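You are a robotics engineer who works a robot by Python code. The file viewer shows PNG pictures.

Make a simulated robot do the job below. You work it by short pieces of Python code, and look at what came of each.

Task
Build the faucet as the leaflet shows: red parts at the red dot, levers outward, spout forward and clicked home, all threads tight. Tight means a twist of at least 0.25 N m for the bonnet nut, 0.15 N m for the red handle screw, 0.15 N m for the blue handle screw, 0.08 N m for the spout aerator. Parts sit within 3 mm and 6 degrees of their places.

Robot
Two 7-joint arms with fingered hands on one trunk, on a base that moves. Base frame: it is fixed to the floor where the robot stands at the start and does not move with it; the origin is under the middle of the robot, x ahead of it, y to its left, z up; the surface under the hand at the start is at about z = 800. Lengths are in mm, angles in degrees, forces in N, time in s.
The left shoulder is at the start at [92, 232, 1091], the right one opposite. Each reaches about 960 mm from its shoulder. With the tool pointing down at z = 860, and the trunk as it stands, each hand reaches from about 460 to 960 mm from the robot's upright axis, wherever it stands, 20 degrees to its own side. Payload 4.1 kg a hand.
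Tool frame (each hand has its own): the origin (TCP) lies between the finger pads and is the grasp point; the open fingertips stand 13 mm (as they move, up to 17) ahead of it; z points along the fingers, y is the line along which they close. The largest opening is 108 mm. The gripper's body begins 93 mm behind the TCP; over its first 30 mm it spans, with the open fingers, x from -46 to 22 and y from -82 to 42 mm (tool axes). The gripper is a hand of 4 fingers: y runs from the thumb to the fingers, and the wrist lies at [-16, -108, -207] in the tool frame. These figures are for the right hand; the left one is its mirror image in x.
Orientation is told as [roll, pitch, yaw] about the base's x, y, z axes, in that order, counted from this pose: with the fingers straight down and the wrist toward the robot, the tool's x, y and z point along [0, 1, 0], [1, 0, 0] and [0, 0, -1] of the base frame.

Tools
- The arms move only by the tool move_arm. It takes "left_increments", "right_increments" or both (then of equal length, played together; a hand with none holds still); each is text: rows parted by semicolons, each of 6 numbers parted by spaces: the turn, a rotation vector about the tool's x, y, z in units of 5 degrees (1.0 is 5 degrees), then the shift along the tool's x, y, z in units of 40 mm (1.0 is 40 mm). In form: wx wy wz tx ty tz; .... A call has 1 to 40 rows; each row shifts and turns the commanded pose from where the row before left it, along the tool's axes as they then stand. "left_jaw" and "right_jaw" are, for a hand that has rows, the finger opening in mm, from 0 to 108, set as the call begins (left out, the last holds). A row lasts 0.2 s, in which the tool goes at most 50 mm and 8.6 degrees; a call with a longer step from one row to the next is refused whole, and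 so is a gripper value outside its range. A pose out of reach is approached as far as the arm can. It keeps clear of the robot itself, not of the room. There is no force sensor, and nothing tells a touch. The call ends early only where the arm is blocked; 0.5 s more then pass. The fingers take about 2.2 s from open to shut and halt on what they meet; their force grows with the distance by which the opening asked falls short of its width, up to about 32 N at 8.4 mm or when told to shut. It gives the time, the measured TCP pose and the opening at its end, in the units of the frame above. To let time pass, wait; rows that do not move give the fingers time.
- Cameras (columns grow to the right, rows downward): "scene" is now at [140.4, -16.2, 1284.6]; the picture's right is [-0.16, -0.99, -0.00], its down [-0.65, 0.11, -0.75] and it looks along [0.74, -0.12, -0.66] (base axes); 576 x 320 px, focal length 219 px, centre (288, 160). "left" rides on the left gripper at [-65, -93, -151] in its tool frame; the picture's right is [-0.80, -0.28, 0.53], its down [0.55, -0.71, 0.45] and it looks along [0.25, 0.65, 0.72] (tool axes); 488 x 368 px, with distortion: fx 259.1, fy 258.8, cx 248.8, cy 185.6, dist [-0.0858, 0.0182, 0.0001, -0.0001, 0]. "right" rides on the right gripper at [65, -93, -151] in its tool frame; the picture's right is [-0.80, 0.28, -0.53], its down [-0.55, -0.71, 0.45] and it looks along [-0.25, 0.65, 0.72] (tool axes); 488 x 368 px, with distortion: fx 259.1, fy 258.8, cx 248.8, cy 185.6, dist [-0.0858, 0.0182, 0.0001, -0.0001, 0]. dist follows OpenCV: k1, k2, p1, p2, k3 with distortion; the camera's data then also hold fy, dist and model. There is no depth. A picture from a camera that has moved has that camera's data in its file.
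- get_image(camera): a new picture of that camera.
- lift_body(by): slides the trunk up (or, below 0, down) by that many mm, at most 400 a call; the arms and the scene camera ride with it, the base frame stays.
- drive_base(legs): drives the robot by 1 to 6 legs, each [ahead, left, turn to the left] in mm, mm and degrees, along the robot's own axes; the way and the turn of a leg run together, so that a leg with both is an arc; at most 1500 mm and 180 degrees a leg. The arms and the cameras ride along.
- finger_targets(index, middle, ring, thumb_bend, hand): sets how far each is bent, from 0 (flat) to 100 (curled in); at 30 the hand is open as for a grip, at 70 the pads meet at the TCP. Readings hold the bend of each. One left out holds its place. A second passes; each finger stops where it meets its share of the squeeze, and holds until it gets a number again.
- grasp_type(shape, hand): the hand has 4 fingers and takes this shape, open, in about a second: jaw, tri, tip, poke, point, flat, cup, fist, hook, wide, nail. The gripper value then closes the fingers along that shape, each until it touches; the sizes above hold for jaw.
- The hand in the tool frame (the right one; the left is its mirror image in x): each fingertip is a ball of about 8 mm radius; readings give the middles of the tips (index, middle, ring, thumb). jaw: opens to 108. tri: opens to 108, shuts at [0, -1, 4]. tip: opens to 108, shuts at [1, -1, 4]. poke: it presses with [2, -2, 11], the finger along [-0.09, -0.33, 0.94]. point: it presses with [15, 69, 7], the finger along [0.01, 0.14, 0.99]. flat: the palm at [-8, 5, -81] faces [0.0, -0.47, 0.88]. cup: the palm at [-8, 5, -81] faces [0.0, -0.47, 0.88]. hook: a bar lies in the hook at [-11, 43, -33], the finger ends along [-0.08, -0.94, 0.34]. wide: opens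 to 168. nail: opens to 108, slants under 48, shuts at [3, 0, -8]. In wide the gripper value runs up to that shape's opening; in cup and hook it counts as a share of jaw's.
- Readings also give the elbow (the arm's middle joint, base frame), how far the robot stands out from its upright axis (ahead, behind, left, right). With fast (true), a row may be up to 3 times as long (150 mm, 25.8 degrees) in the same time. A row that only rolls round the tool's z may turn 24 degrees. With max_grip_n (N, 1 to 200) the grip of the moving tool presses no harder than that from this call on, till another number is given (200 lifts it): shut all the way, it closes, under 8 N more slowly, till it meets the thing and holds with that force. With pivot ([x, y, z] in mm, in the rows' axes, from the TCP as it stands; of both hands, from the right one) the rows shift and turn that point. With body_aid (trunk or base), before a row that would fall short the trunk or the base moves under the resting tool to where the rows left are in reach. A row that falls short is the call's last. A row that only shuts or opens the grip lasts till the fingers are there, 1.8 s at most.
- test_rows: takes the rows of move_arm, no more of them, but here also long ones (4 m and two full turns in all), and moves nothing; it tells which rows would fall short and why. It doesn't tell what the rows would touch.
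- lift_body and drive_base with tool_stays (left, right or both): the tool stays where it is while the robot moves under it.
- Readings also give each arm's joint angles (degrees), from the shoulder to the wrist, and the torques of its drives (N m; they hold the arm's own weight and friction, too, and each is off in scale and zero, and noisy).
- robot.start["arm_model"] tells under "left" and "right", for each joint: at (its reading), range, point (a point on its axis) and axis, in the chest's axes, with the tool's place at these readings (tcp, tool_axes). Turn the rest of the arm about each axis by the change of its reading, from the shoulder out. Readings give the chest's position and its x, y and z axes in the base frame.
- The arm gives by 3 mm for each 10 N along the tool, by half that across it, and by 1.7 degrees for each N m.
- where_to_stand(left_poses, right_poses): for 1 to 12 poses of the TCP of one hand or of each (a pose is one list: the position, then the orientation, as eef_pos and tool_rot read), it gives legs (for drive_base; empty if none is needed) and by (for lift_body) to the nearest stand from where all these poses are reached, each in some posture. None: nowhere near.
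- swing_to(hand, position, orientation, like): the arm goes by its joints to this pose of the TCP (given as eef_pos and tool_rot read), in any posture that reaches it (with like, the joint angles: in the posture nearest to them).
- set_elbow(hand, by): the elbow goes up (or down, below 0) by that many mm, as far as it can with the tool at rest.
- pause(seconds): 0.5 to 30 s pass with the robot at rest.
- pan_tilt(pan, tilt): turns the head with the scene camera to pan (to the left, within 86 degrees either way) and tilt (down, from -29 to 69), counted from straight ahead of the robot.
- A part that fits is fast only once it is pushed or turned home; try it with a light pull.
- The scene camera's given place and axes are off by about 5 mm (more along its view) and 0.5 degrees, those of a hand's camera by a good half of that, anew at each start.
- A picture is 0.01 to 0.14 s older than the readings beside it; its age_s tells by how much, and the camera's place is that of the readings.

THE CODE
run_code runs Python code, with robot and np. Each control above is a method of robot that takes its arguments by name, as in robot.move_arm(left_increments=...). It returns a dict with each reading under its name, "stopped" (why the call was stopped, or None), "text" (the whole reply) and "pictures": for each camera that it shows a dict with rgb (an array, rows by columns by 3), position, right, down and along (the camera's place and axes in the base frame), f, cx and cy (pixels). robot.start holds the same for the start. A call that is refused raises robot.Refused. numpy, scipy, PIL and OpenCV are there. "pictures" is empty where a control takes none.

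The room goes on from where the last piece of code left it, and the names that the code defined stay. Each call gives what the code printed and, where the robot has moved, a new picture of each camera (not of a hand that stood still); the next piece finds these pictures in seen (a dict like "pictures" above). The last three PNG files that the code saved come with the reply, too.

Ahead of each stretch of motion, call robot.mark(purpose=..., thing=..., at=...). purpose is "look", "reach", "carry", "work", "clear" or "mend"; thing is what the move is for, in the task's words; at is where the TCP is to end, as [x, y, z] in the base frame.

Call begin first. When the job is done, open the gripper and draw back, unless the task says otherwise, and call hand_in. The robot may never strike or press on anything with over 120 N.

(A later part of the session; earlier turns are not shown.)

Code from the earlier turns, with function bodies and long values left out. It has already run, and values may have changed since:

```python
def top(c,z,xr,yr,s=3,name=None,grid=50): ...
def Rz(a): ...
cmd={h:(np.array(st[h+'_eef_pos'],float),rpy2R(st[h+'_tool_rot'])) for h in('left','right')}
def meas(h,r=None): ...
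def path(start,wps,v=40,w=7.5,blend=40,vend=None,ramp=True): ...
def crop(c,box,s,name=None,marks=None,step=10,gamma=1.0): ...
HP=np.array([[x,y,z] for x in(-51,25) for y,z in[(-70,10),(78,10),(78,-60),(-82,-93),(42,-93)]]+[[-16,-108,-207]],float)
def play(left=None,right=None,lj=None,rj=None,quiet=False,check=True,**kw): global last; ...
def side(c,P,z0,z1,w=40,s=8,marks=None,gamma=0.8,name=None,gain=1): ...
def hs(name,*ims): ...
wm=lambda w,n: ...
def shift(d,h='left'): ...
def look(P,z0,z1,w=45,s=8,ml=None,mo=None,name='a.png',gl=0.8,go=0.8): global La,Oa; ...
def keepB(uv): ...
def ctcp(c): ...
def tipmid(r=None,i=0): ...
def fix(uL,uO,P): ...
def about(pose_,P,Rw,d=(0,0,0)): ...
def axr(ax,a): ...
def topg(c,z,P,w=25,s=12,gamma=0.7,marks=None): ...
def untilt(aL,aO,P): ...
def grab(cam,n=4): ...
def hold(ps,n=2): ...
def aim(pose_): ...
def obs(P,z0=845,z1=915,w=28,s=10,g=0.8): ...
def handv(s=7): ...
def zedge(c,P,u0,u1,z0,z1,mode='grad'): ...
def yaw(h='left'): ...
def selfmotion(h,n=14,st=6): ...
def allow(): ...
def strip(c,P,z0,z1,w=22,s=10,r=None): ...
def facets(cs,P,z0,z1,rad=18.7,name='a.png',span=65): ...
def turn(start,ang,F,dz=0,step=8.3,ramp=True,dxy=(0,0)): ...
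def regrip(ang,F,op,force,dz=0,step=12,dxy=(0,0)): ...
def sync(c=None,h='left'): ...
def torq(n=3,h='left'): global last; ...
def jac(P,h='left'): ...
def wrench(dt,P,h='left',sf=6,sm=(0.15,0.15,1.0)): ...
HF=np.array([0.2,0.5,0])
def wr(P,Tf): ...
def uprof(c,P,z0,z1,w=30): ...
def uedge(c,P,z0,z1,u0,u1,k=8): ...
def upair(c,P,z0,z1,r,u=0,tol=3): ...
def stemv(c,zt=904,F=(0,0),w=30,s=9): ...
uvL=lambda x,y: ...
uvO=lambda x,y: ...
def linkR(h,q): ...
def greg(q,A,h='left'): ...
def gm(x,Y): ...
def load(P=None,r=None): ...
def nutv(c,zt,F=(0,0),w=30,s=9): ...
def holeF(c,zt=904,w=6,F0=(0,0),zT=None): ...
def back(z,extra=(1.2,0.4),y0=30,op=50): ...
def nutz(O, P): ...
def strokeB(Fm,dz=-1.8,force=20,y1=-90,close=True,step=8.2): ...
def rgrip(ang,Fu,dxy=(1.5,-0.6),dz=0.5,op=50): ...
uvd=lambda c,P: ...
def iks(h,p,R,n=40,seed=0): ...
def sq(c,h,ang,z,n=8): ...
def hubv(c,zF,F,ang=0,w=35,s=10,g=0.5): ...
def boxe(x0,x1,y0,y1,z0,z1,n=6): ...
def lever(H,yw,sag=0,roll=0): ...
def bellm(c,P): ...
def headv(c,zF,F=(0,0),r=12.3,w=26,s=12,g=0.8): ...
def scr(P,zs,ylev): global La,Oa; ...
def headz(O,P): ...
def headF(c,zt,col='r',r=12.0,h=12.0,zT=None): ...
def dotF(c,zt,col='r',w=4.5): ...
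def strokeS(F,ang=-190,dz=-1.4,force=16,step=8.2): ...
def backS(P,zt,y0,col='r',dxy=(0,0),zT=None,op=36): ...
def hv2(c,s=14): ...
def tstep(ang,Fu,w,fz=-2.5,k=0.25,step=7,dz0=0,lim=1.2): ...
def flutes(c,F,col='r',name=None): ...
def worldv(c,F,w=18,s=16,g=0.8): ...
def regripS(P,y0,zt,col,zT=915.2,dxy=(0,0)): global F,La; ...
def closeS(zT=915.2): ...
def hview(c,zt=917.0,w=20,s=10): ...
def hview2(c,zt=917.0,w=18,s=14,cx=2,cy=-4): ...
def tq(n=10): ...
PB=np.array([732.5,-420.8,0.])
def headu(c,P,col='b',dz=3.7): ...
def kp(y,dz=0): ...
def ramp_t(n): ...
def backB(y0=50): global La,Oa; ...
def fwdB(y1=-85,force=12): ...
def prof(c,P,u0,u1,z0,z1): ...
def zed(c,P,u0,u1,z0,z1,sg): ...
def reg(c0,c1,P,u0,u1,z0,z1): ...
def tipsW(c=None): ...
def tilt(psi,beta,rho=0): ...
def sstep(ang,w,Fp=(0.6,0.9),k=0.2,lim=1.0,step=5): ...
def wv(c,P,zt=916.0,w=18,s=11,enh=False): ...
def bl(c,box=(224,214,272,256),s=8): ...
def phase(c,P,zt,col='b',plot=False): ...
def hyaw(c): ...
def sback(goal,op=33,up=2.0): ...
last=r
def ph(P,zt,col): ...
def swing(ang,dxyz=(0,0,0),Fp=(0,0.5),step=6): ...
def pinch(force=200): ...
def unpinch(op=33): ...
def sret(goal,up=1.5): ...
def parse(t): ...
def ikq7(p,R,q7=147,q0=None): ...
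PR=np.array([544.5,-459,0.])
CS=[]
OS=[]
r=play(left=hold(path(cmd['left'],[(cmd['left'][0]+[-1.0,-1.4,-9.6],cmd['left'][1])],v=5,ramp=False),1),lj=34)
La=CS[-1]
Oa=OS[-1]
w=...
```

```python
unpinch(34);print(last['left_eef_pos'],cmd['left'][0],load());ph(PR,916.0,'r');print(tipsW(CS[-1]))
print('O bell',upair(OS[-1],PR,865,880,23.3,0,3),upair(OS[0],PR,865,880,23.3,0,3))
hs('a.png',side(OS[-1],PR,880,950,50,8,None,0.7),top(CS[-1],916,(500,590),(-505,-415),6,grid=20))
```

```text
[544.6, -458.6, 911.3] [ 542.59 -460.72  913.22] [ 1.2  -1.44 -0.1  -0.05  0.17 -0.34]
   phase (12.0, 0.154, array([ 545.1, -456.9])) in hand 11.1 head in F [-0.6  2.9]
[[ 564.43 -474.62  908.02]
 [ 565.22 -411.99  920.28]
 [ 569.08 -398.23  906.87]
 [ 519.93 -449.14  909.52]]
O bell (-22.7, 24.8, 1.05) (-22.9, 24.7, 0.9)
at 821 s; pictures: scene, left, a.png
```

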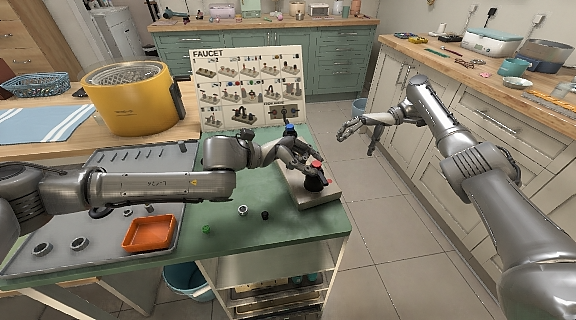

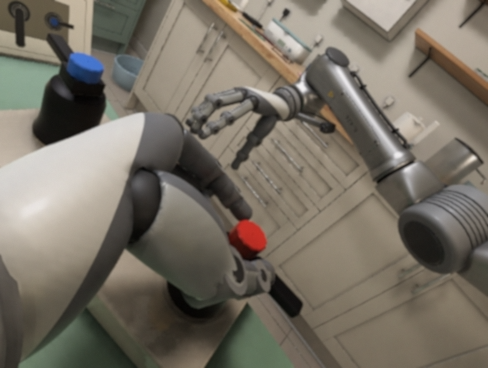

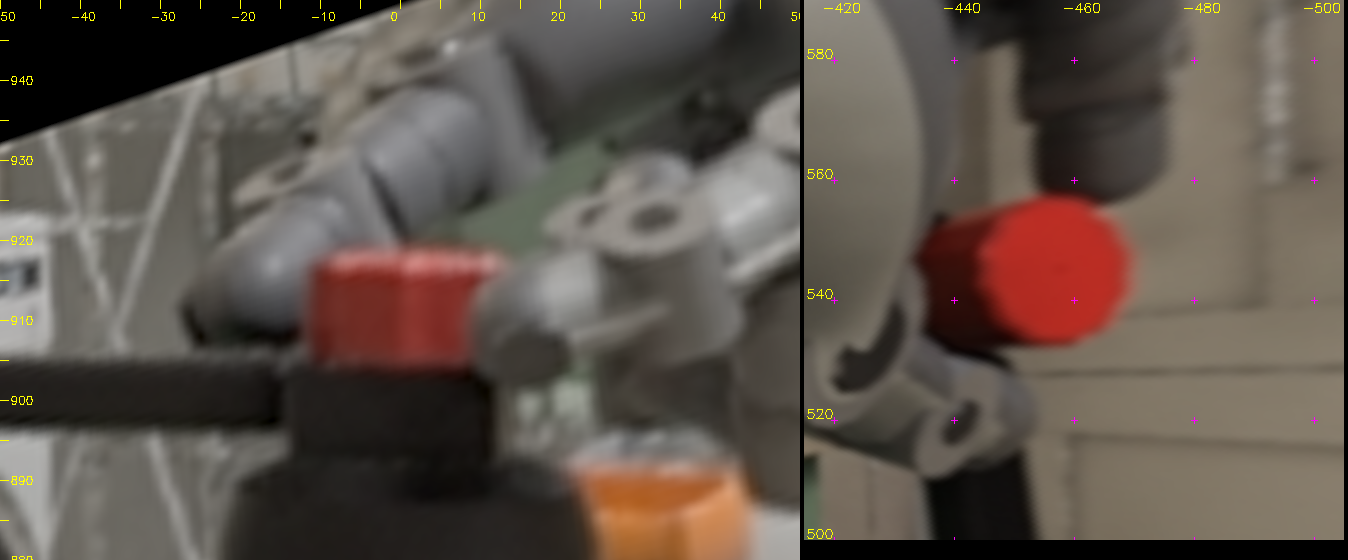

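```python
play(left=hold([shift((1.7,3.1,2.2))],1),quiet=True);ph(PR,916.0,'r');print(last['left_eef_pos'])
GR1=cmd['left']
pinch();w=load();ph(PR,916.0,'r')
for i in range(3):
    w=sstep(-11,w*0.7,Fp=(0,-0.5),step=5.5);ph(PR,916.0,'r')
    if np.hypot(*w[:2])>7:break
hs('a.png',*[side(c,PR,895,930,28,5.5,None,0.7) for c in OS[-5:]]);hs('b.png',*[crop(c,(224,214,272,256),6,step=0) for c in CS[-5:]])
```

```text
phase (13.9, 0.162, array([ 545.1, -459.9])) in hand 13.0 head in F [ 1.9 -2.8]
[545.0, -456.6, 913.7]
grip [ 1.95 -2.4   0.41 -0.12  0.19 -0.43] 21.2
   phase (12.1, 0.114, array([ 545.1, -459.7])) in hand 11.2 head in F [ 1.6 -2.5]
yaw -40 [-70.4, 2.6, -40.2] [545.2, -456.8, 913.7] load [-0.89  3.46  2.66 -0.11  0.13  0.08] open 20.8 [-0.3, 16.9, 3.9] [-0.1, -16.8, 1.6] [  88.   41. -103.  103.   43.   18.  119.] [453.1, 56.0, 1102.7]
   phase (2.3, 0.16, array([ 544.9, -458.1])) in hand 12.7 head in F [ 0.2 -0.3]
yaw -51 [-69.8, 2.3, -51.1] [545.1, -456.5, 913.6] load [-0.05  1.82  1.5  -0.28  0.14  0.08] open 19.4 [-0.3, 16.9, 3.9] [0.1, -15.8, 1.5] [  96.   35. -115.   92.   38.   37.  125.] [465.7, 4.7, 1138.8]
   phase (21.4, 0.088, array([ 545.4, -458.2])) in hand 12.6 head in F [ 1.7 -1.2]
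yaw -62 [-70.1, 2.4, -61.9] [545.3, -457.0, 913.6] load [-4.41  1.89  2.13 -0.3  -0.01  0.84] open 19.4 [-0.3, 16.9, 3.9] [0.1, -15.8, 1.5] [  98.   28. -121.   79.   34.   54.  130.] [470.2, -36.7, 1139.2]
   phase (11.2, 0.106, array([ 544.9, -460.3])) in hand 13.2 head in F [ 1.8 -1.3]
at 827 s; pictures: scene, left, a.png, b.png
```

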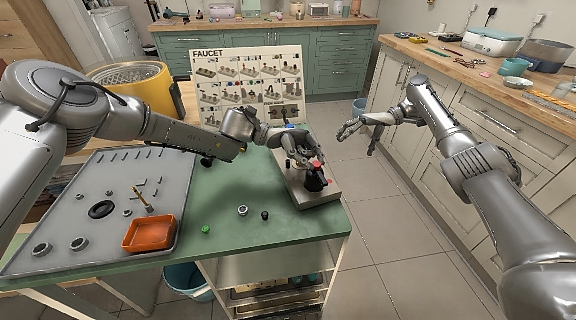

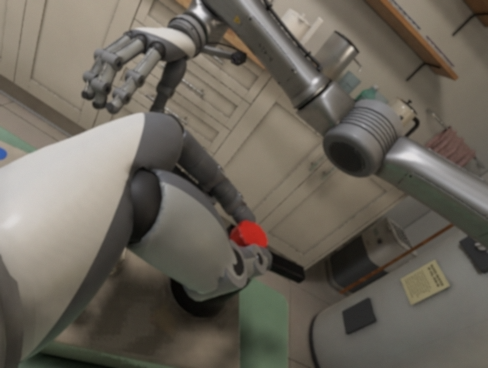

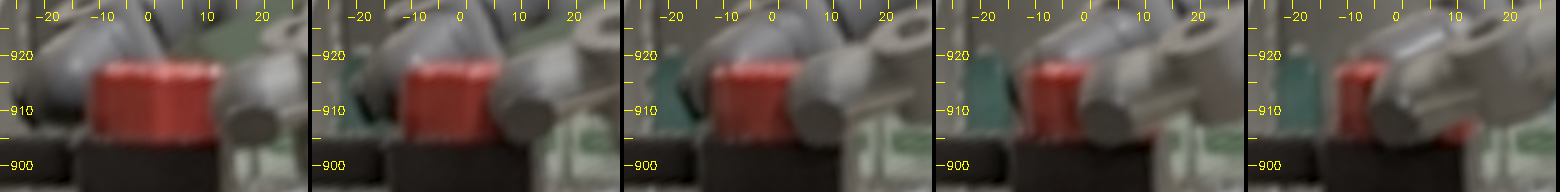

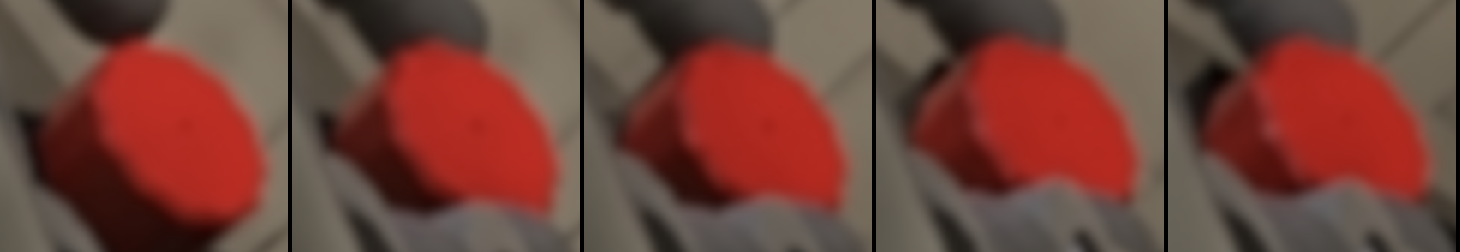

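```python
def ph(P,zt,col):
    global HF,HP
    CS.append(grab('left',10));OS.append(grab('right',6));c=CS[-1];p=phase(c,P,zt,col);y=hyaw(c)
    T=(ctcp(c)[0]+meas('left')[0])/2;HF=(Rz(-y)@np.r_[np.array([545.1,-458.8])-T[:2],0])[:2];HP=(p[0]-y)%30
    print('   phase',p[:3],'in hand',round(HP,1),'head in F',(Rz(-y)@np.r_[p[2]-ctcp(c)[0][:2],0])[:2].round(1),'by pose',HF.round(1),round(T[2],1))
play(left=[cmd['left']],lj=34,quiet=True)
sret((GR1[0]+[0.3,0,-0.3],Rz(9)@GR1[1]),0.8);ph(PR,916.0,'r')
hs('a.png',side(OS[-1],PR,890,940,35,8,None,0.7),crop(CS[-1],(224,214,272,256),6,step=0))
```

```text
back [546.1, -456.2, 914.5] [409.0, 94.0, 943.4] [ 0.21 -0.01  0.38]
   phase (9.6, 0.169, array([ 545.4, -458.1])) in hand 29.6 head in F [-0.3 -2.1] by pose [-0.2 -2.8] 914.2
at 830 s; pictures: scene, left, a.png
```

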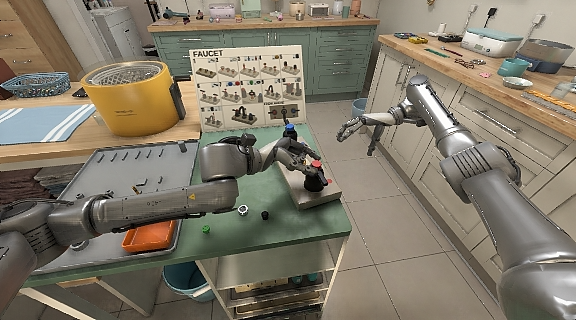

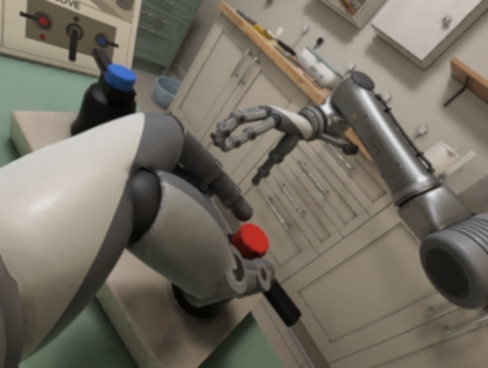

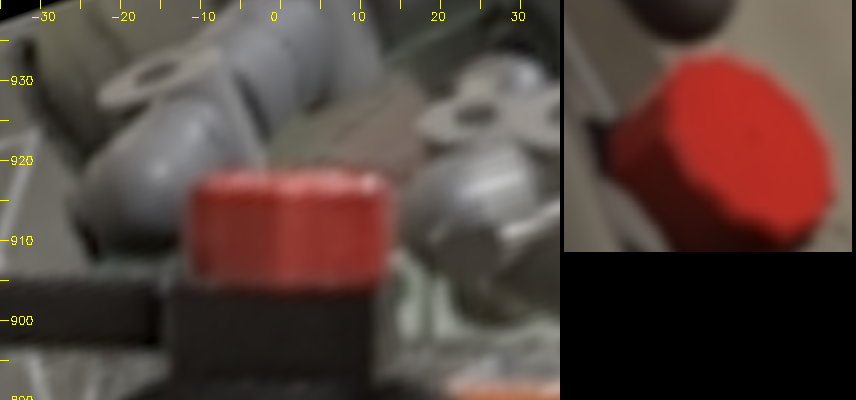

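```python
def rstroke(d=(0,0,0),angs=(-14,-14,-14)):
    global GR2
    play(left=hold([shift(d)],1),lj=0,max_grip_n=200,quiet=True);w=load();print('grip',w,last['left_opening']);GR2=cmd['left']
    ph(PR,916.0,'r');h0=HP
    for a in angs:
        w=sstep(a,w*0.7,Fp=(0,-0.7),step=7);ph(PR,916.0,'r');lag=(HP-h0+8)%30-8;print('   lag',round(lag,1))
        if np.hypot(*w[:2])>8 or lag>9:break
    n=len(angs)+1
    hs('a.png',*[side(c,PR,895,930,28,5.5,None,0.7) for c in OS[-n:]]);hs('b.png',*[crop(c,(224,214,272,256),6,step=0) for c in CS[-n:]])
rstroke((-0.4,-0.5,-0.4))
```

```text
grip [-0.41 -0.13  0.23  0.02  0.15 -0.13] 21.4
   phase (13.6, 0.138, array([ 544.7, -457.9])) in hand 3.9 head in F [ 0.5 -1.2] by pose [ 0.9 -1.9] 913.3
yaw -34 [-70.1, 2.5, -34.2] [545.1, -457.3, 913.5] load [-1.01  3.75  2.88 -0.01  0.12  0.12] open 20.9 [-0.6, 17.0, 3.6] [1.1, -18.2, 2.4] [ 80.  42. -92. 109.  51.   3. 109.] [445.5, 76.2, 1062.7]
   phase (27.5, 0.125, array([ 545.6, -459.7])) in hand 1.8 head in F [ 0.7 -0.8] by pose [ 0.3 -0.8] 913.4
   lag -2.1
yaw -48 [-69.9, 2.5, -48.1] [545.7, -458.1, 914.4] load [ 0.32  4.09  1.57 -0.21  0.19  0.18] open 18.2 [-2.2, 15.8, 3.4] [1.1, -18.2, 2.4] [  97.   35. -116.   96.   47.   34.  119.] [461.8, 6.5, 1149.5]
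   phase (14.3, 0.106, array([ 544.6, -460.8])) in hand 2.7 head in F [ 1.6 -1.4] by pose [ 0.3 -0.3] 915.0
   lag -1.2
yaw -62 [-70.3, 2.4, -62.0] [545.0, -460.0, 913.4] load [ 3.81 -0.74  1.41 -0.26  0.3  -0.04] open 17.6 [-2.2, 15.8, 3.4] [0.2, -18.0, 3.3] [ 100.   27. -124.   80.   39.   55.  127.] [471.0, -49.7, 1151.3]
   phase (2.9, 0.197, array([ 545.1, -459.1])) in hand 5.1 head in F [1.  1.3] by pose [-0.2  1. ] 913.6
   lag 1.2
at 835 s; pictures: scene, left, a.png, b.png
```

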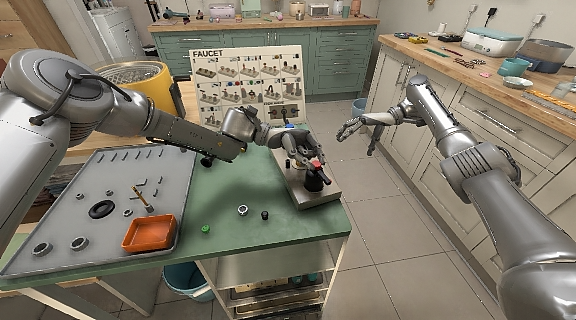

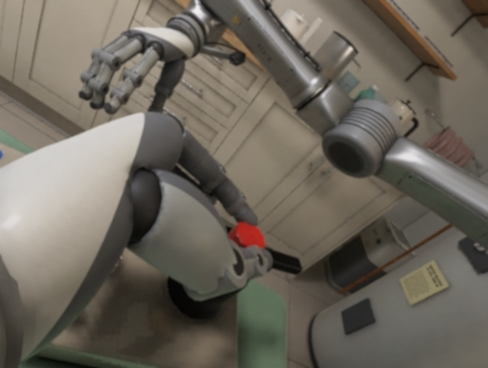

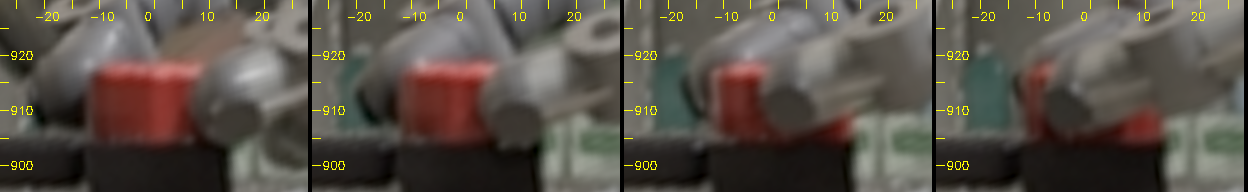

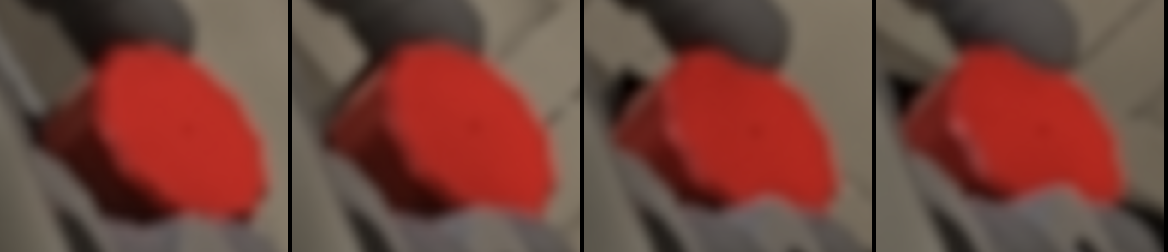

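```python
play(left=[cmd['left']],lj=34,quiet=True)
sret((GR2[0]+[0,0,-0.3],GR2[1]),0.8);ph(PR,916.0,'r')
d=Rz(yaw())@np.r_[np.clip((HF-[0.3,-2.0])*0.6,-1.5,1.5),0];print(d)
rstroke(d+[0,0,-0.3])
```

```text
back [545.4, -457.5, 913.9] [405.8, 86.1, 921.0] [-0.54 -0.63  0.25]
   phase (2.5, 0.072, array([ 544.4, -458. ])) in hand 22.8 head in F [ 0.5 -1.6] by pose [ 0.8 -1.7] 913.9
[0.34 0.07 0.  ]
grip [ 1.66 -0.43  1.2  -0.11  0.    0.04] 17.5
   phase (27.9, 0.065, array([ 545.5, -460. ])) in hand 18.1 head in F [ 0.5 -2. ] by pose [-0.4 -1.1] 913.6
yaw -34 [-70.1, 2.6, -33.9] [546.2, -457.9, 913.0] load [ 5.77 -1.79  1.25 -0.06  0.03 -0.  ] open 18.0 [-0.9, 16.5, 4.4] [0.5, -16.2, 2.6] [ 81.  43. -91. 111.  67.   2.  95.] [446.6, 77.2, 1071.4]
   phase (14.2, 0.083, array([ 545.2, -455.7])) in hand 18.2 head in F [ 0.3 -1.1] by pose [ 0.8 -2.5] 913.0
   lag 0.1
yaw -48 [-69.8, 2.4, -48.0] [546.5, -458.2, 913.1] load [-0.8   0.9   2.08 -0.07  0.02  0.3 ] open 18.0 [-0.9, 16.5, 4.4] [0.5, -16.2, 2.6] [ 100.   34. -120.   97.   53.   36.  115.] [462.6, -5.1, 1167.4]
   phase (1.3, 0.109, array([ 545.8, -458.9])) in hand 19.5 head in F [ 0.7 -1.2] by pose [-0.2 -1.5] 913.0
   lag 1.4
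yaw -62 [-70.0, 2.3, -61.9] [546.7, -457.7, 912.3] load [-5.44  1.68 -1.72 -0.35 -0.14  0.96] open 18.1 [-0.9, 16.5, 4.4] [0.2, -17.0, 3.9] [ 102.   26. -128.   80.   43.   57.  124.] [468.8, -63.1, 1157.9]
   phase (19.9, 0.087, array([ 545.6, -457.9])) in hand 22.1 head in F [ 0.1 -0.5] by pose [ 0.4 -1.6] 912.2
   lag 4.0
at 843 s; pictures: scene, a.png, b.png
```

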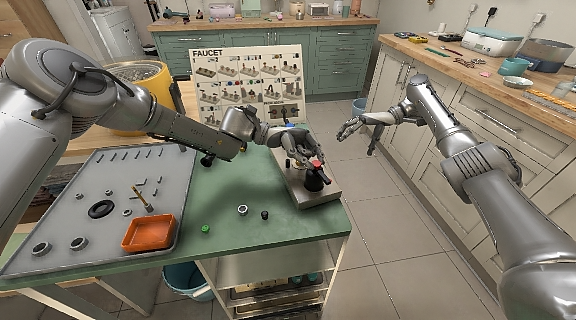

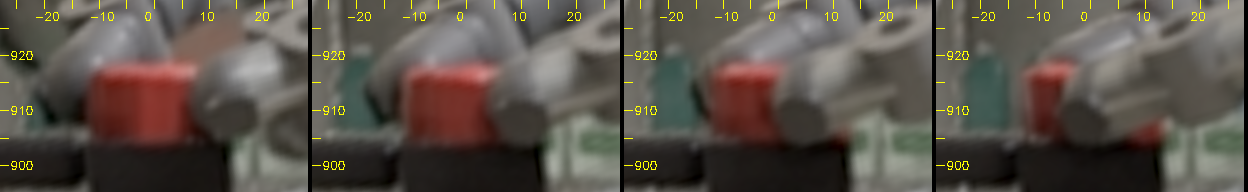

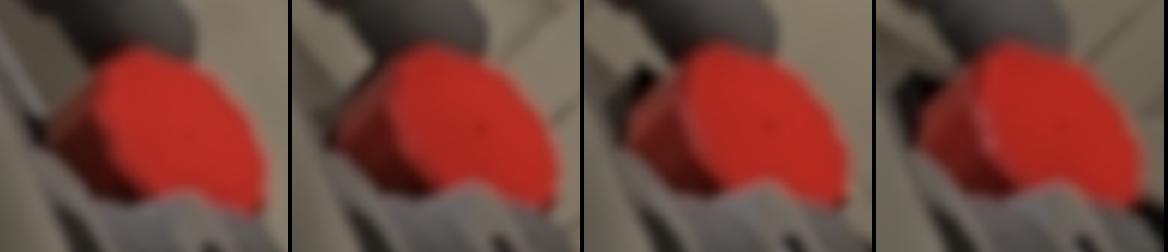

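```python
h0=18.1;w=load()
w=sstep(-12,w*0.8,Fp=(0,-0.9),step=6);ph(PR,916.0,'r');print('lag',round((HP-h0+8)%30-8,1))
hs('a.png',*[side(c,PR,895,930,28,7,None,0.7) for c in OS[-2:]],side(OS[-1],(640,-440,0),860,960,70,3,None,0.7));hs('b.png',*[crop(c,(224,214,272,256),6,step=0) for c in CS[-3:]])
```

```text
yaw -74 [-69.9, 2.6, -73.7] [547.1, -458.2, 912.4] load [-3.21  1.91 -0.24 -0.33  0.02  0.81] open 18.1 [-0.9, 16.5, 4.4] [0.2, -17.0, 3.9] [  99.   19. -127.   63.   32.   72.  132.] [474.3, -97.6, 1123.7]
   phase (8.4, 0.074, array([ 545. , -458.4])) in hand 22.1 head in F [ 0.6 -1.5] by pose [ 0.5 -1.8] 912.6
lag 4.0
at 844 s; pictures: scene, left, a.png, b.png
```

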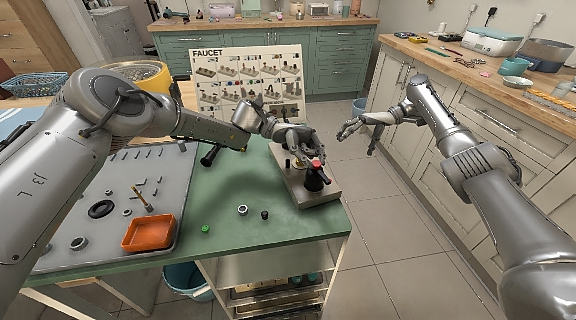

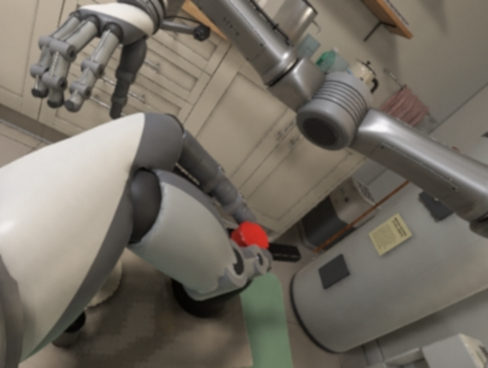

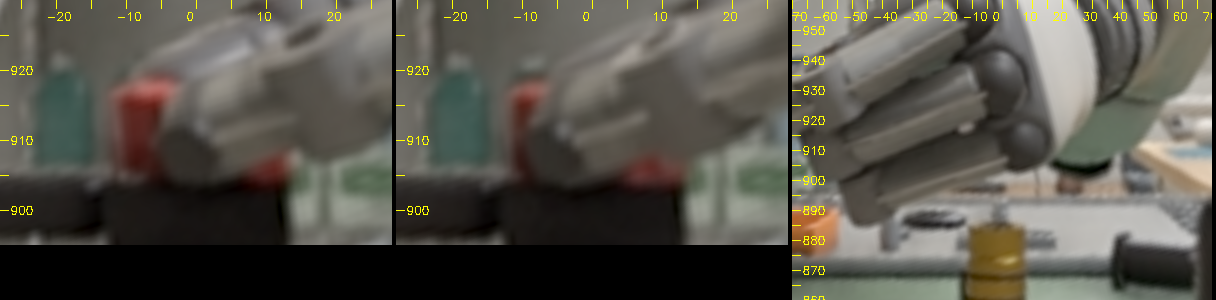

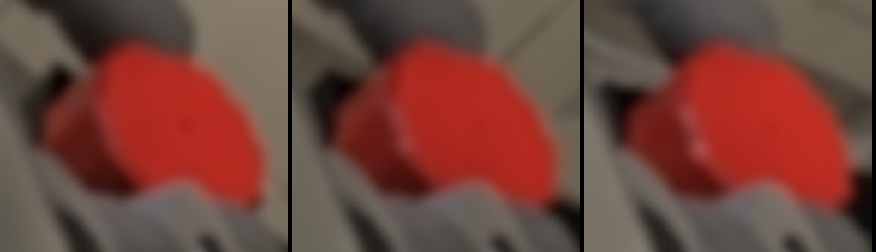

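```python
play(left=[cmd['left']],lj=34,quiet=True)
GR3=(GR2[0]+[0,0.2,0.2],Rz(-9)@GR2[1])
sret(GR3,0.8);ph(PR,916.0,'r')
d=Rz(yaw())@np.r_[np.clip((HF-[0.3,-2.0])*0.6,-1.5,1.5),np.clip((913.4-last['left_eef_pos'][2])*0.6,-1,1)];print(d)
rstroke(d,(-15,-15,-15))
```

```text
back [545.9, -457.1, 912.7] [434.3, 89.2, 1014.9] [-0.54 -0.38  0.47]
   phase (9.0, 0.112, array([ 545.2, -459. ])) in hand 8.6 head in F [ 0.4 -1.3] by pose [ 0.2 -1.5] 913.2
[0.07 0.3  0.42]
grip [ 3.4  -1.86  1.26 -0.09  0.1  -0.05] 19.9
   phase (9.3, 0.143, array([ 544.3, -457. ])) in hand 8.6 head in F [ 0.8 -0.4] by pose [ 1.4 -1.8] 914.4
yaw -44 [-70.1, 2.4, -43.6] [546.8, -457.1, 914.8] load [-2.39  1.67  0.57  0.   -0.08  0.31] open 19.2 [-0.2, 17.1, 3.1] [0.3, -17.0, 3.5] [  95.   38. -112.  101.   52.   26.  114.] [459.2, 27.3, 1141.4]
   phase (3.1, 0.087, array([ 546.4, -459.2])) in hand 16.7 head in F [ 1.8 -1.6] by pose [ 0.3 -2.3] 915.0
   lag 8.1
yaw -59 [-69.8, 2.6, -58.7] [547.3, -457.6, 914.6] load [-3.57  4.01 -1.94 -0.21  0.05  0.33] open 19.3 [-0.2, 17.1, 3.1] [0.3, -17.0, 3.5] [ 101.   29. -124.   84.   41.   51.  125.] [468.2, -41.5, 1156.1]
   phase (21.8, 0.075, array([ 545.5, -459.5])) in hand 20.6 head in F [ 1.3 -1.2] by pose [ 0.2 -1.8] 914.4
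   lag 12.0
at 852 s; pictures: scene, left, a.png, b.png
```

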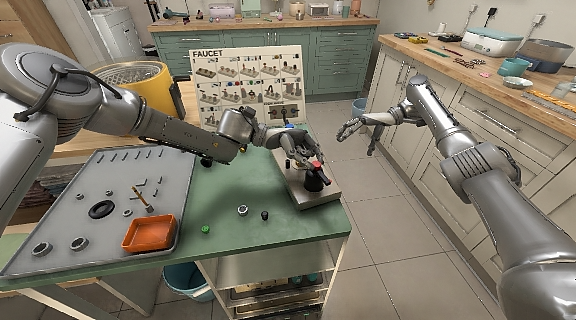

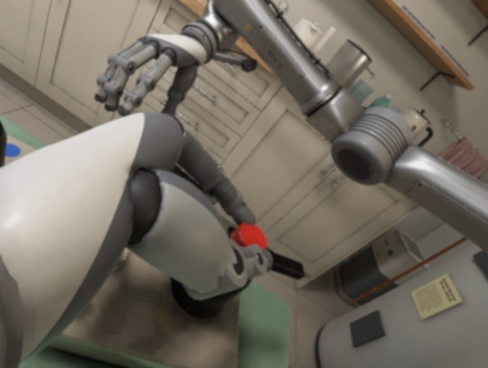

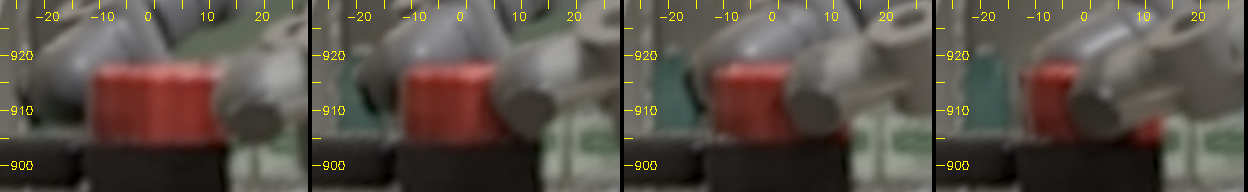

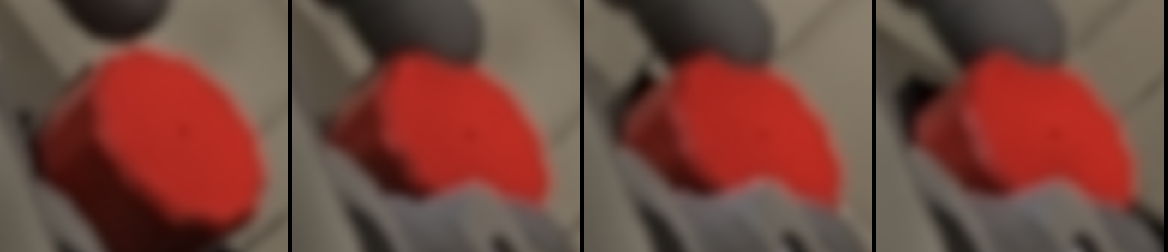

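```python
h0=8.6;w=load()
w=sstep(-15,w*0.7,Fp=(0,-0.9),step=7.5);ph(PR,916.0,'r');print('lag',round((HP-h0+2)%30-2,1))
hs('a.png',*[side(c,PR,895,930,28,7,None,0.7) for c in OS[-2:]]);hs('b.png',*[crop(c,(224,214,272,256),6,step=0) for c in CS[-4:]])
hs('c.png',top(CS[-1],904,(470,570),(-510,-410),5,grid=20))
```

```text
yaw -74 [-70.1, 2.6, -73.5] [547.2, -458.1, 914.7] load [-2.13  3.8  -2.82 -0.29  0.06  0.38] open 19.2 [0.0, 16.1, 3.3] [0.0, -18.1, 2.6] [  99.   19. -127.   64.   33.   72.  132.] [472.8, -93.9, 1126.9]
   phase (13.4, 0.083, array([ 544.7, -458.7])) in hand 26.8 head in F [ 0.7 -1.5] by pose [ 0.5 -1.7] 914.3
lag 18.2
at 853 s; pictures: scene, left, a.png, b.png, c.png
```

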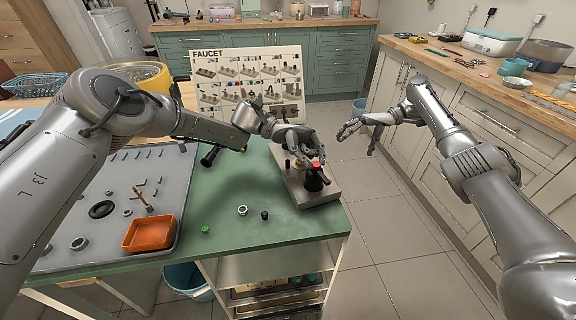

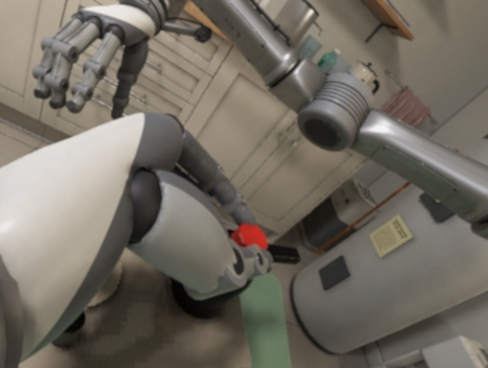

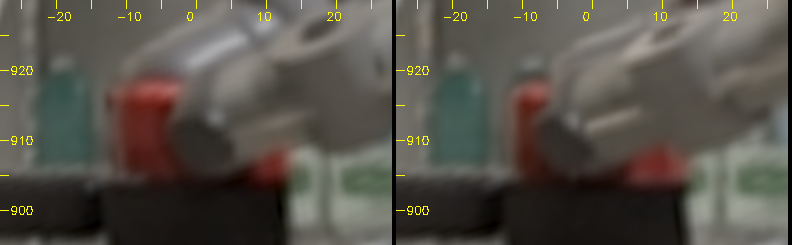

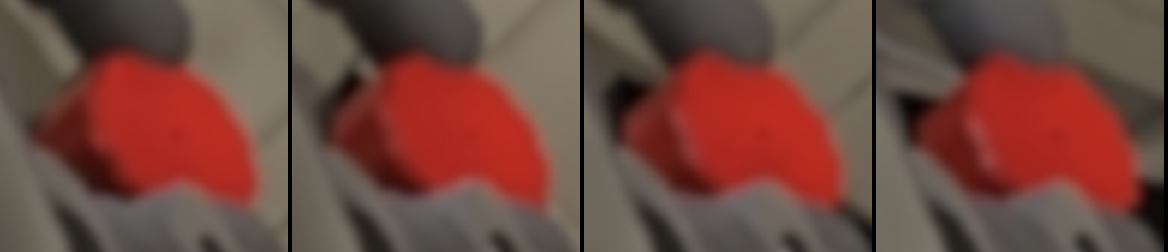

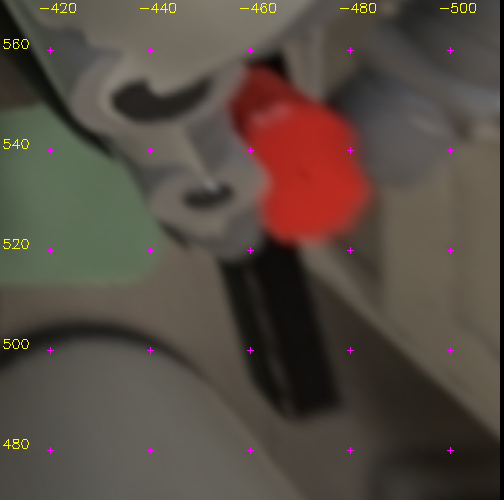

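```python
unpinch(34);ph(PR,916.0,'r');print(load())
hs('c.png',top(CS[-1],904,(470,570),(-510,-410),5,grid=20),wv(CS[-1],(545,-459)),side(OS[-1],PR,885,930,35,8,None,0.7))
```

```text
phase (17.9, 0.038, array([ 546.2, -457.7])) in hand 2.0 head in F [ 0.9 -1.8] by pose [ 0.7 -2.8] 912.8
[-1.02 -0.57  1.26 -0.29  0.12  0.51]
at 855 s; pictures: scene, left, c.png
```

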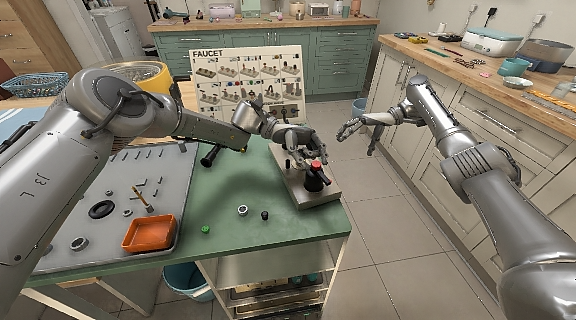

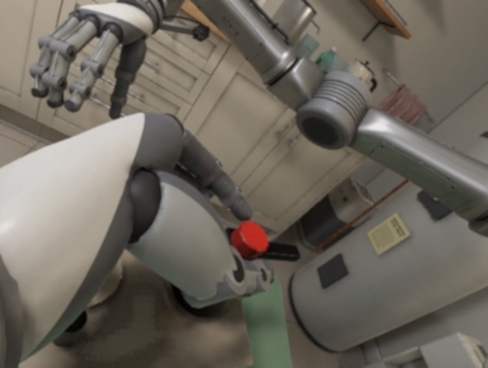

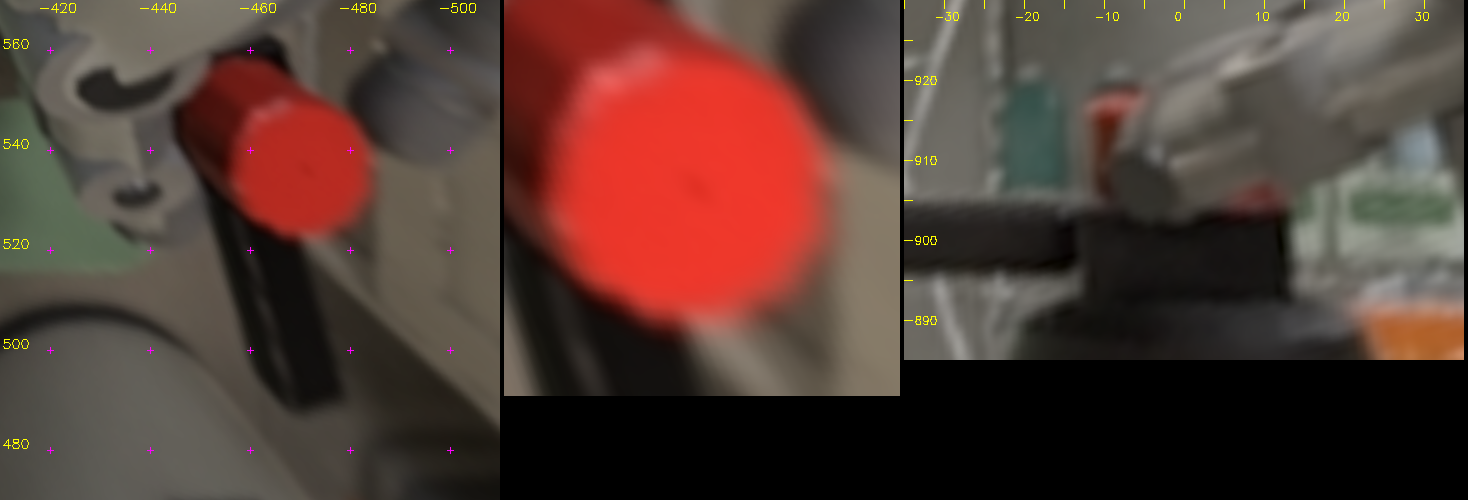

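```python
sret((GR2[0]+[0,0,-0.6],GR2[1]),0.8);ph(PR,916.0,'r')
d=Rz(yaw())@np.r_[np.clip((HF-[0.5,-1.8])*0.6,-1.5,1.5),np.clip((913.0-last['left_eef_pos'][2])*0.6,-1,1)];print(d)
facets([OS[-1]],(545.2,-459,0),903,920,12,'c.png')
rstroke(d,(-15,-15))
```

```text
back [545.9, -455.6, 913.9] [432.5, 90.6, 1014.7] [ 0.13 -1.63 -0.02]
   phase (12.4, 0.101, array([ 543.8, -458.1])) in hand 11.7 head in F [ 0.5 -2.5] by pose [ 1.4 -2.8] 914.2
[ 0.17 -0.81 -0.54]
grip [-0.41 -0.76 -1.22 -0.08  0.06  0.19] 20.9
   phase (10.2, 0.168, array([ 545.2, -459.6])) in hand 9.5 head in F [ 0.2 -2.6] by pose [-0.  -2.7] 913.3
yaw -44 [-70.0, 2.5, -43.6] [546.9, -458.9, 913.3] load [-5.61  3.49  0.51 -0.16 -0.13  0.57] open 15.4 [-0.4, 15.9, 4.0] [0.3, -18.6, 2.9] [  95.   38. -112.  100.   51.   26.  114.] [458.9, 25.7, 1139.7]
   phase (9.0, 0.068, array([ 545.5, -457.2])) in hand 22.6 head in F [-0.6 -1.5] by pose [-0.6 -2.1] 913.1
   lag 13.1
at 859 s; pictures: scene, left, c.png, a.png, b.png
```

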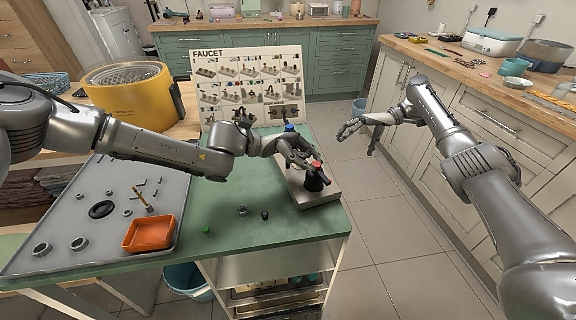

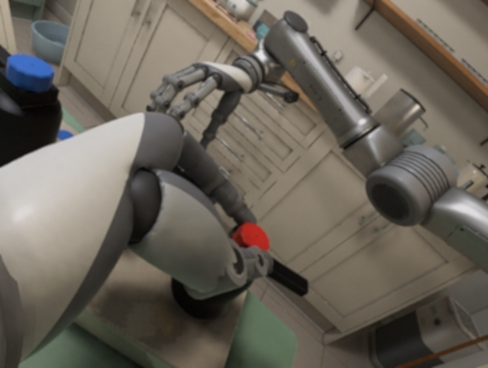

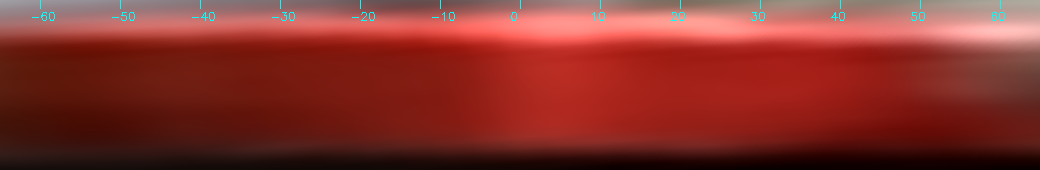

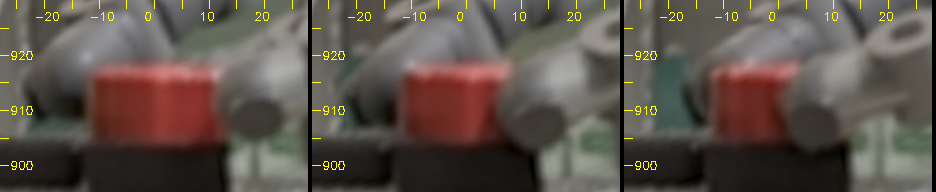

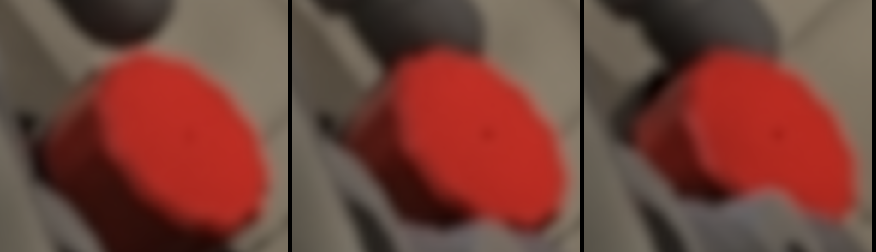

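```python
w=load();w=sstep(-15,w*0.8,Fp=(0,-0.9),step=7.5);ph(PR,916.0,'r')
if np.hypot(*w[:2])<7: w=sstep(-12,w*0.8,Fp=(0,-0.9),step=6);ph(PR,916.0,'r')
hs('a.png',*[side(c,PR,895,930,28,7,None,0.7) for c in OS[-3:]]);hs('b.png',*[crop(c,(224,214,272,256),6,step=0) for c in CS[-4:]])
```

```text
yaw -59 [-70.0, 2.8, -58.8] [544.6, -459.6, 912.5] load [ 4.97  3.66  0.03 -0.42  0.28 -0.23] open 16.3 [-0.9, 16.2, 4.1] [0.3, -18.6, 2.9] [ 100.   28. -124.   84.   41.   51.  125.] [467.5, -41.8, 1155.6]
   phase (5.9, 0.085, array([ 545.4, -459.5])) in hand 4.8 head in F [0.5 0.5] by pose [-0.3  0.7] 912.9
yaw -71 [-69.8, 2.5, -70.9] [546.3, -459.8, 912.8] load [ 0.54  1.6   1.49 -0.32  0.08  0.3 ] open 16.3 [0.3, 16.2, 4.0] [0.3, -18.6, 2.9] [ 100.   21. -128.   68.   35.   68.  130.] [472.2, -89.0, 1135.8]
   phase (7.5, 0.067, array([ 544.2, -459.6])) in hand 18.5 head in F [-0.3 -1.1] by pose [-1.  -0.4] 912.9
at 861 s; pictures: scene, left, a.png, b.png
```

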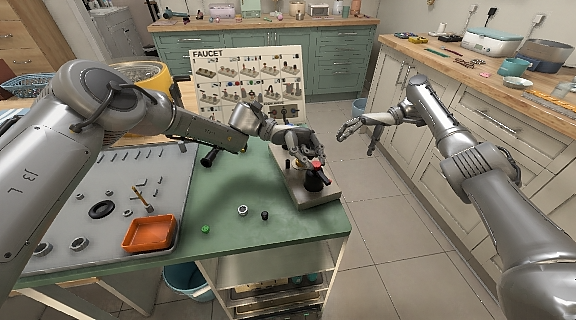

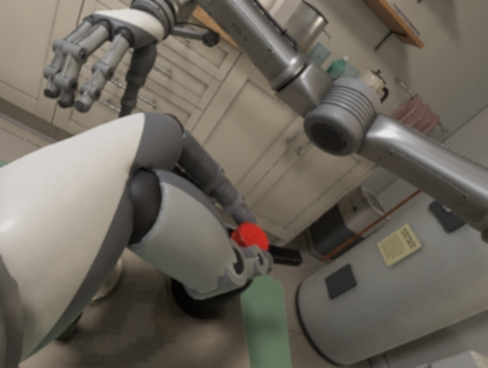

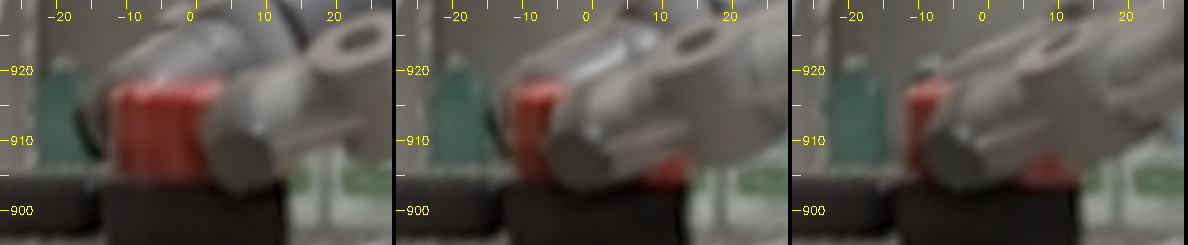

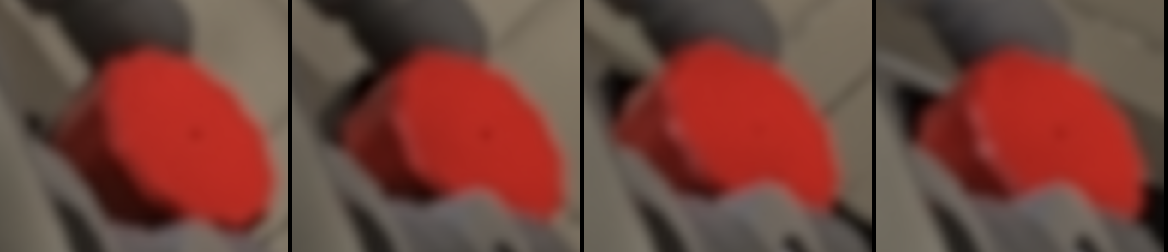

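```python
robot.mark(purpose='reach',thing='blue handle screw',at=[731.3,-421,913.3])
play(left=[cmd['left']],lj=38,quiet=True);La=grab('left',3);sync(La)
p0=cmd['left'][0]
wps=[(p0+[0,0,30],cmd['left'][1]),((600,-440,970),tilt(-45,70,2.5)),((730,-418,962),tilt(-3,70,2.5)),((731.3,-420.5,922),tilt(-3,70,2.5))]
r=play(left=hold(path(cmd['left'],wps,v=36,blend=25),1));print(r['left_elbow'],load())
HW=np.array([731.6,-423.0])
def ph(P,zt,col):
    global HF,HP
    CS.append(grab('left',10));OS.append(grab('right',6));c=CS[-1];p=phase(c,P,zt,col);y=hyaw(c)
    T=(ctcp(c)[0]+meas('left')[0])/2;HF=(Rz(-y)@np.r_[HW-T[:2],0])[:2];HP=(p[0]-y)%30
    print('   phase',p[:3],'in hand',round(HP,1),'head in F',(Rz(-y)@np.r_[p[2]-ctcp(c)[0][:2],0])[:2].round(1),'by pose',HF.round(1),round(T[2],1))
CS=[];OS=[];ph(PB,916.0,'b')
hs('a.png',side(OS[-1],PB,880,950,50,8,None,0.7),top(CS[-1],916,(690,780),(-465,-375),6,grid=20))
```

```text
left t 865.9 pos [ 730.8 -421.9  922.9] rot [-69.7, 2.4, -3.4] err [-0.5 -1.4  0.9] [ 0.29 -0.12 -0.41] open 38.4 q [ 64  35 -65  93  36 -21 117] 
[433.6, 63.0, 957.9] [-1.08 -0.02  0.28 -0.04  0.04  0.15]
   phase (23.9, 0.1, array([ 729.9, -422.9])) in hand 27.3 head in F [ 0.3 -1.7] by pose [ 1.4 -1.4] 922.6
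at 866 s; pictures: scene, left, a.png
```

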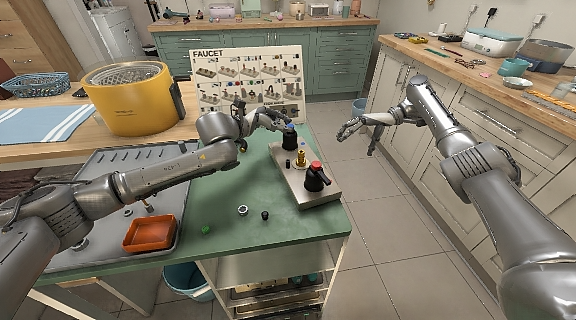

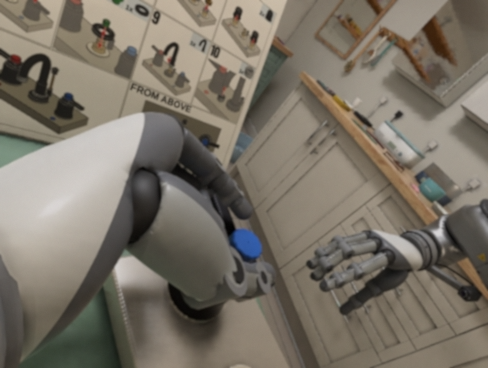

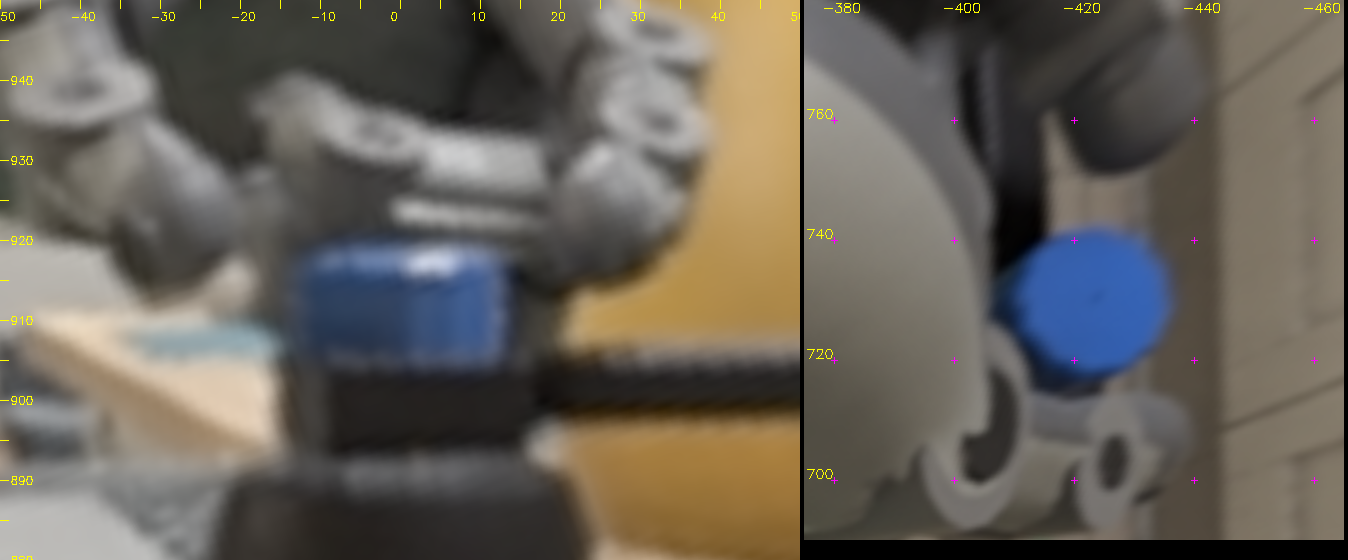

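```python
play(left=hold(path(cmd['left'],[shift((0.3,0.4,-9.4))],v=5,ramp=False),1),lj=34,quiet=True);ph(PB,916.0,'b');print(last['left_elbow'],load())
robot.mark(purpose='work',thing='blue handle screw',at=[731.3,-421,913.3])
def bstroke(d=(0,0,0),angs=(-12,-12,-11)):
    global GR2
    play(left=hold([shift(d)],1),lj=0,max_grip_n=200,quiet=True);w=load();print('grip',w,last['left_opening']);GR2=cmd['left']
    ph(PB,916.0,'b');h0=HP;n=1
    for a in angs:
        w=sstep(a,w*0.7,Fp=(0,-0.8),step=6);ph(PB,916.0,'b');n+=1
        if np.hypot(*w[:2])>9:break
    hs('a.png',*[side(c,PB,895,930,28,5.5,None,0.7) for c in OS[-n:]]);hs('b.png',*[crop(c,(224,214,272,256),6,step=0) for c in CS[-n:]])
    facets(OS[-n:],(732.7,-422.3,0),903,920,12,'c.png')
d=Rz(yaw())@np.r_[np.clip((HF-[0.8,-1.8])*0.5,-1.2,1.2),np.clip((913.0-last['left_eef_pos'][2])*0.6,-1,1)];print(d)
bstroke(d)
```

```text
phase (23.7, 0.147, array([ 731.1, -422.4])) in hand 27.1 head in F [-0.9 -1. ] by pose [-1.1 -2.1] 913.5
[430.3, 57.8, 951.6] [ 0.37  0.27 -0.63 -0.04  0.07 -0.19]
[-0.94 -0.11 -0.12]
grip [ 0.61  0.05  1.15 -0.09  0.04  0.39] 17.3
   phase (21.1, 0.123, array([ 729.4, -421.6])) in hand 24.5 head in F [0.  2.3] by pose [2.1 0.8] 911.9
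yaw -15 [-70.1, 2.4, -14.8] [731.8, -424.0, 912.1] load [ 6.76  2.25  1.15 -0.2   0.05 -0.42] open 17.2 [-0.3, 16.5, 3.8] [0.6, -17.2, 1.8] [ 81.  38. -92.  86.  62.   4. 107.] [455.8, 48.4, 1062.7]
   phase (21.0, 0.113, array([ 732.2, -421.8])) in hand 6.0 head in F [-0.3  3.7] by pose [-0.5  1.6] 911.9
yaw -27 [-69.9, 2.3, -26.7] [731.2, -423.6, 911.8] load [-1.36  4.8   1.79 -0.25 -0.08  0.05] open 16.8 [-0.3, 16.5, 3.8] [0.6, -17.2, 1.8] [  95.   31. -120.   72.   56.   35.  125.] [472.1, -14.5, 1129.5]
   phase (12.7, 0.126, array([ 731.7, -425.1])) in hand 9.6 head in F [2.2 1.1] by pose [0.6 1.8] 913.1
yaw -38 [-69.7, 2.0, -37.9] [731.0, -423.8, 912.0] load [ 3.33  3.25  1.66 -0.64  0.1  -0.12] open 16.8 [-0.3, 16.5, 3.8] [0.6, -17.2, 1.8] [  94.   23. -129.   53.   49.   56.  136.] [474.5, -62.5, 1102.7]
   phase (11.9, 0.13, array([ 730.8, -421.1])) in hand 19.9 head in F [-0.1  3.9] by pose [0.8 1.9] 912.2
at 872 s; pictures: scene, left, a.png, b.png, c.png
```

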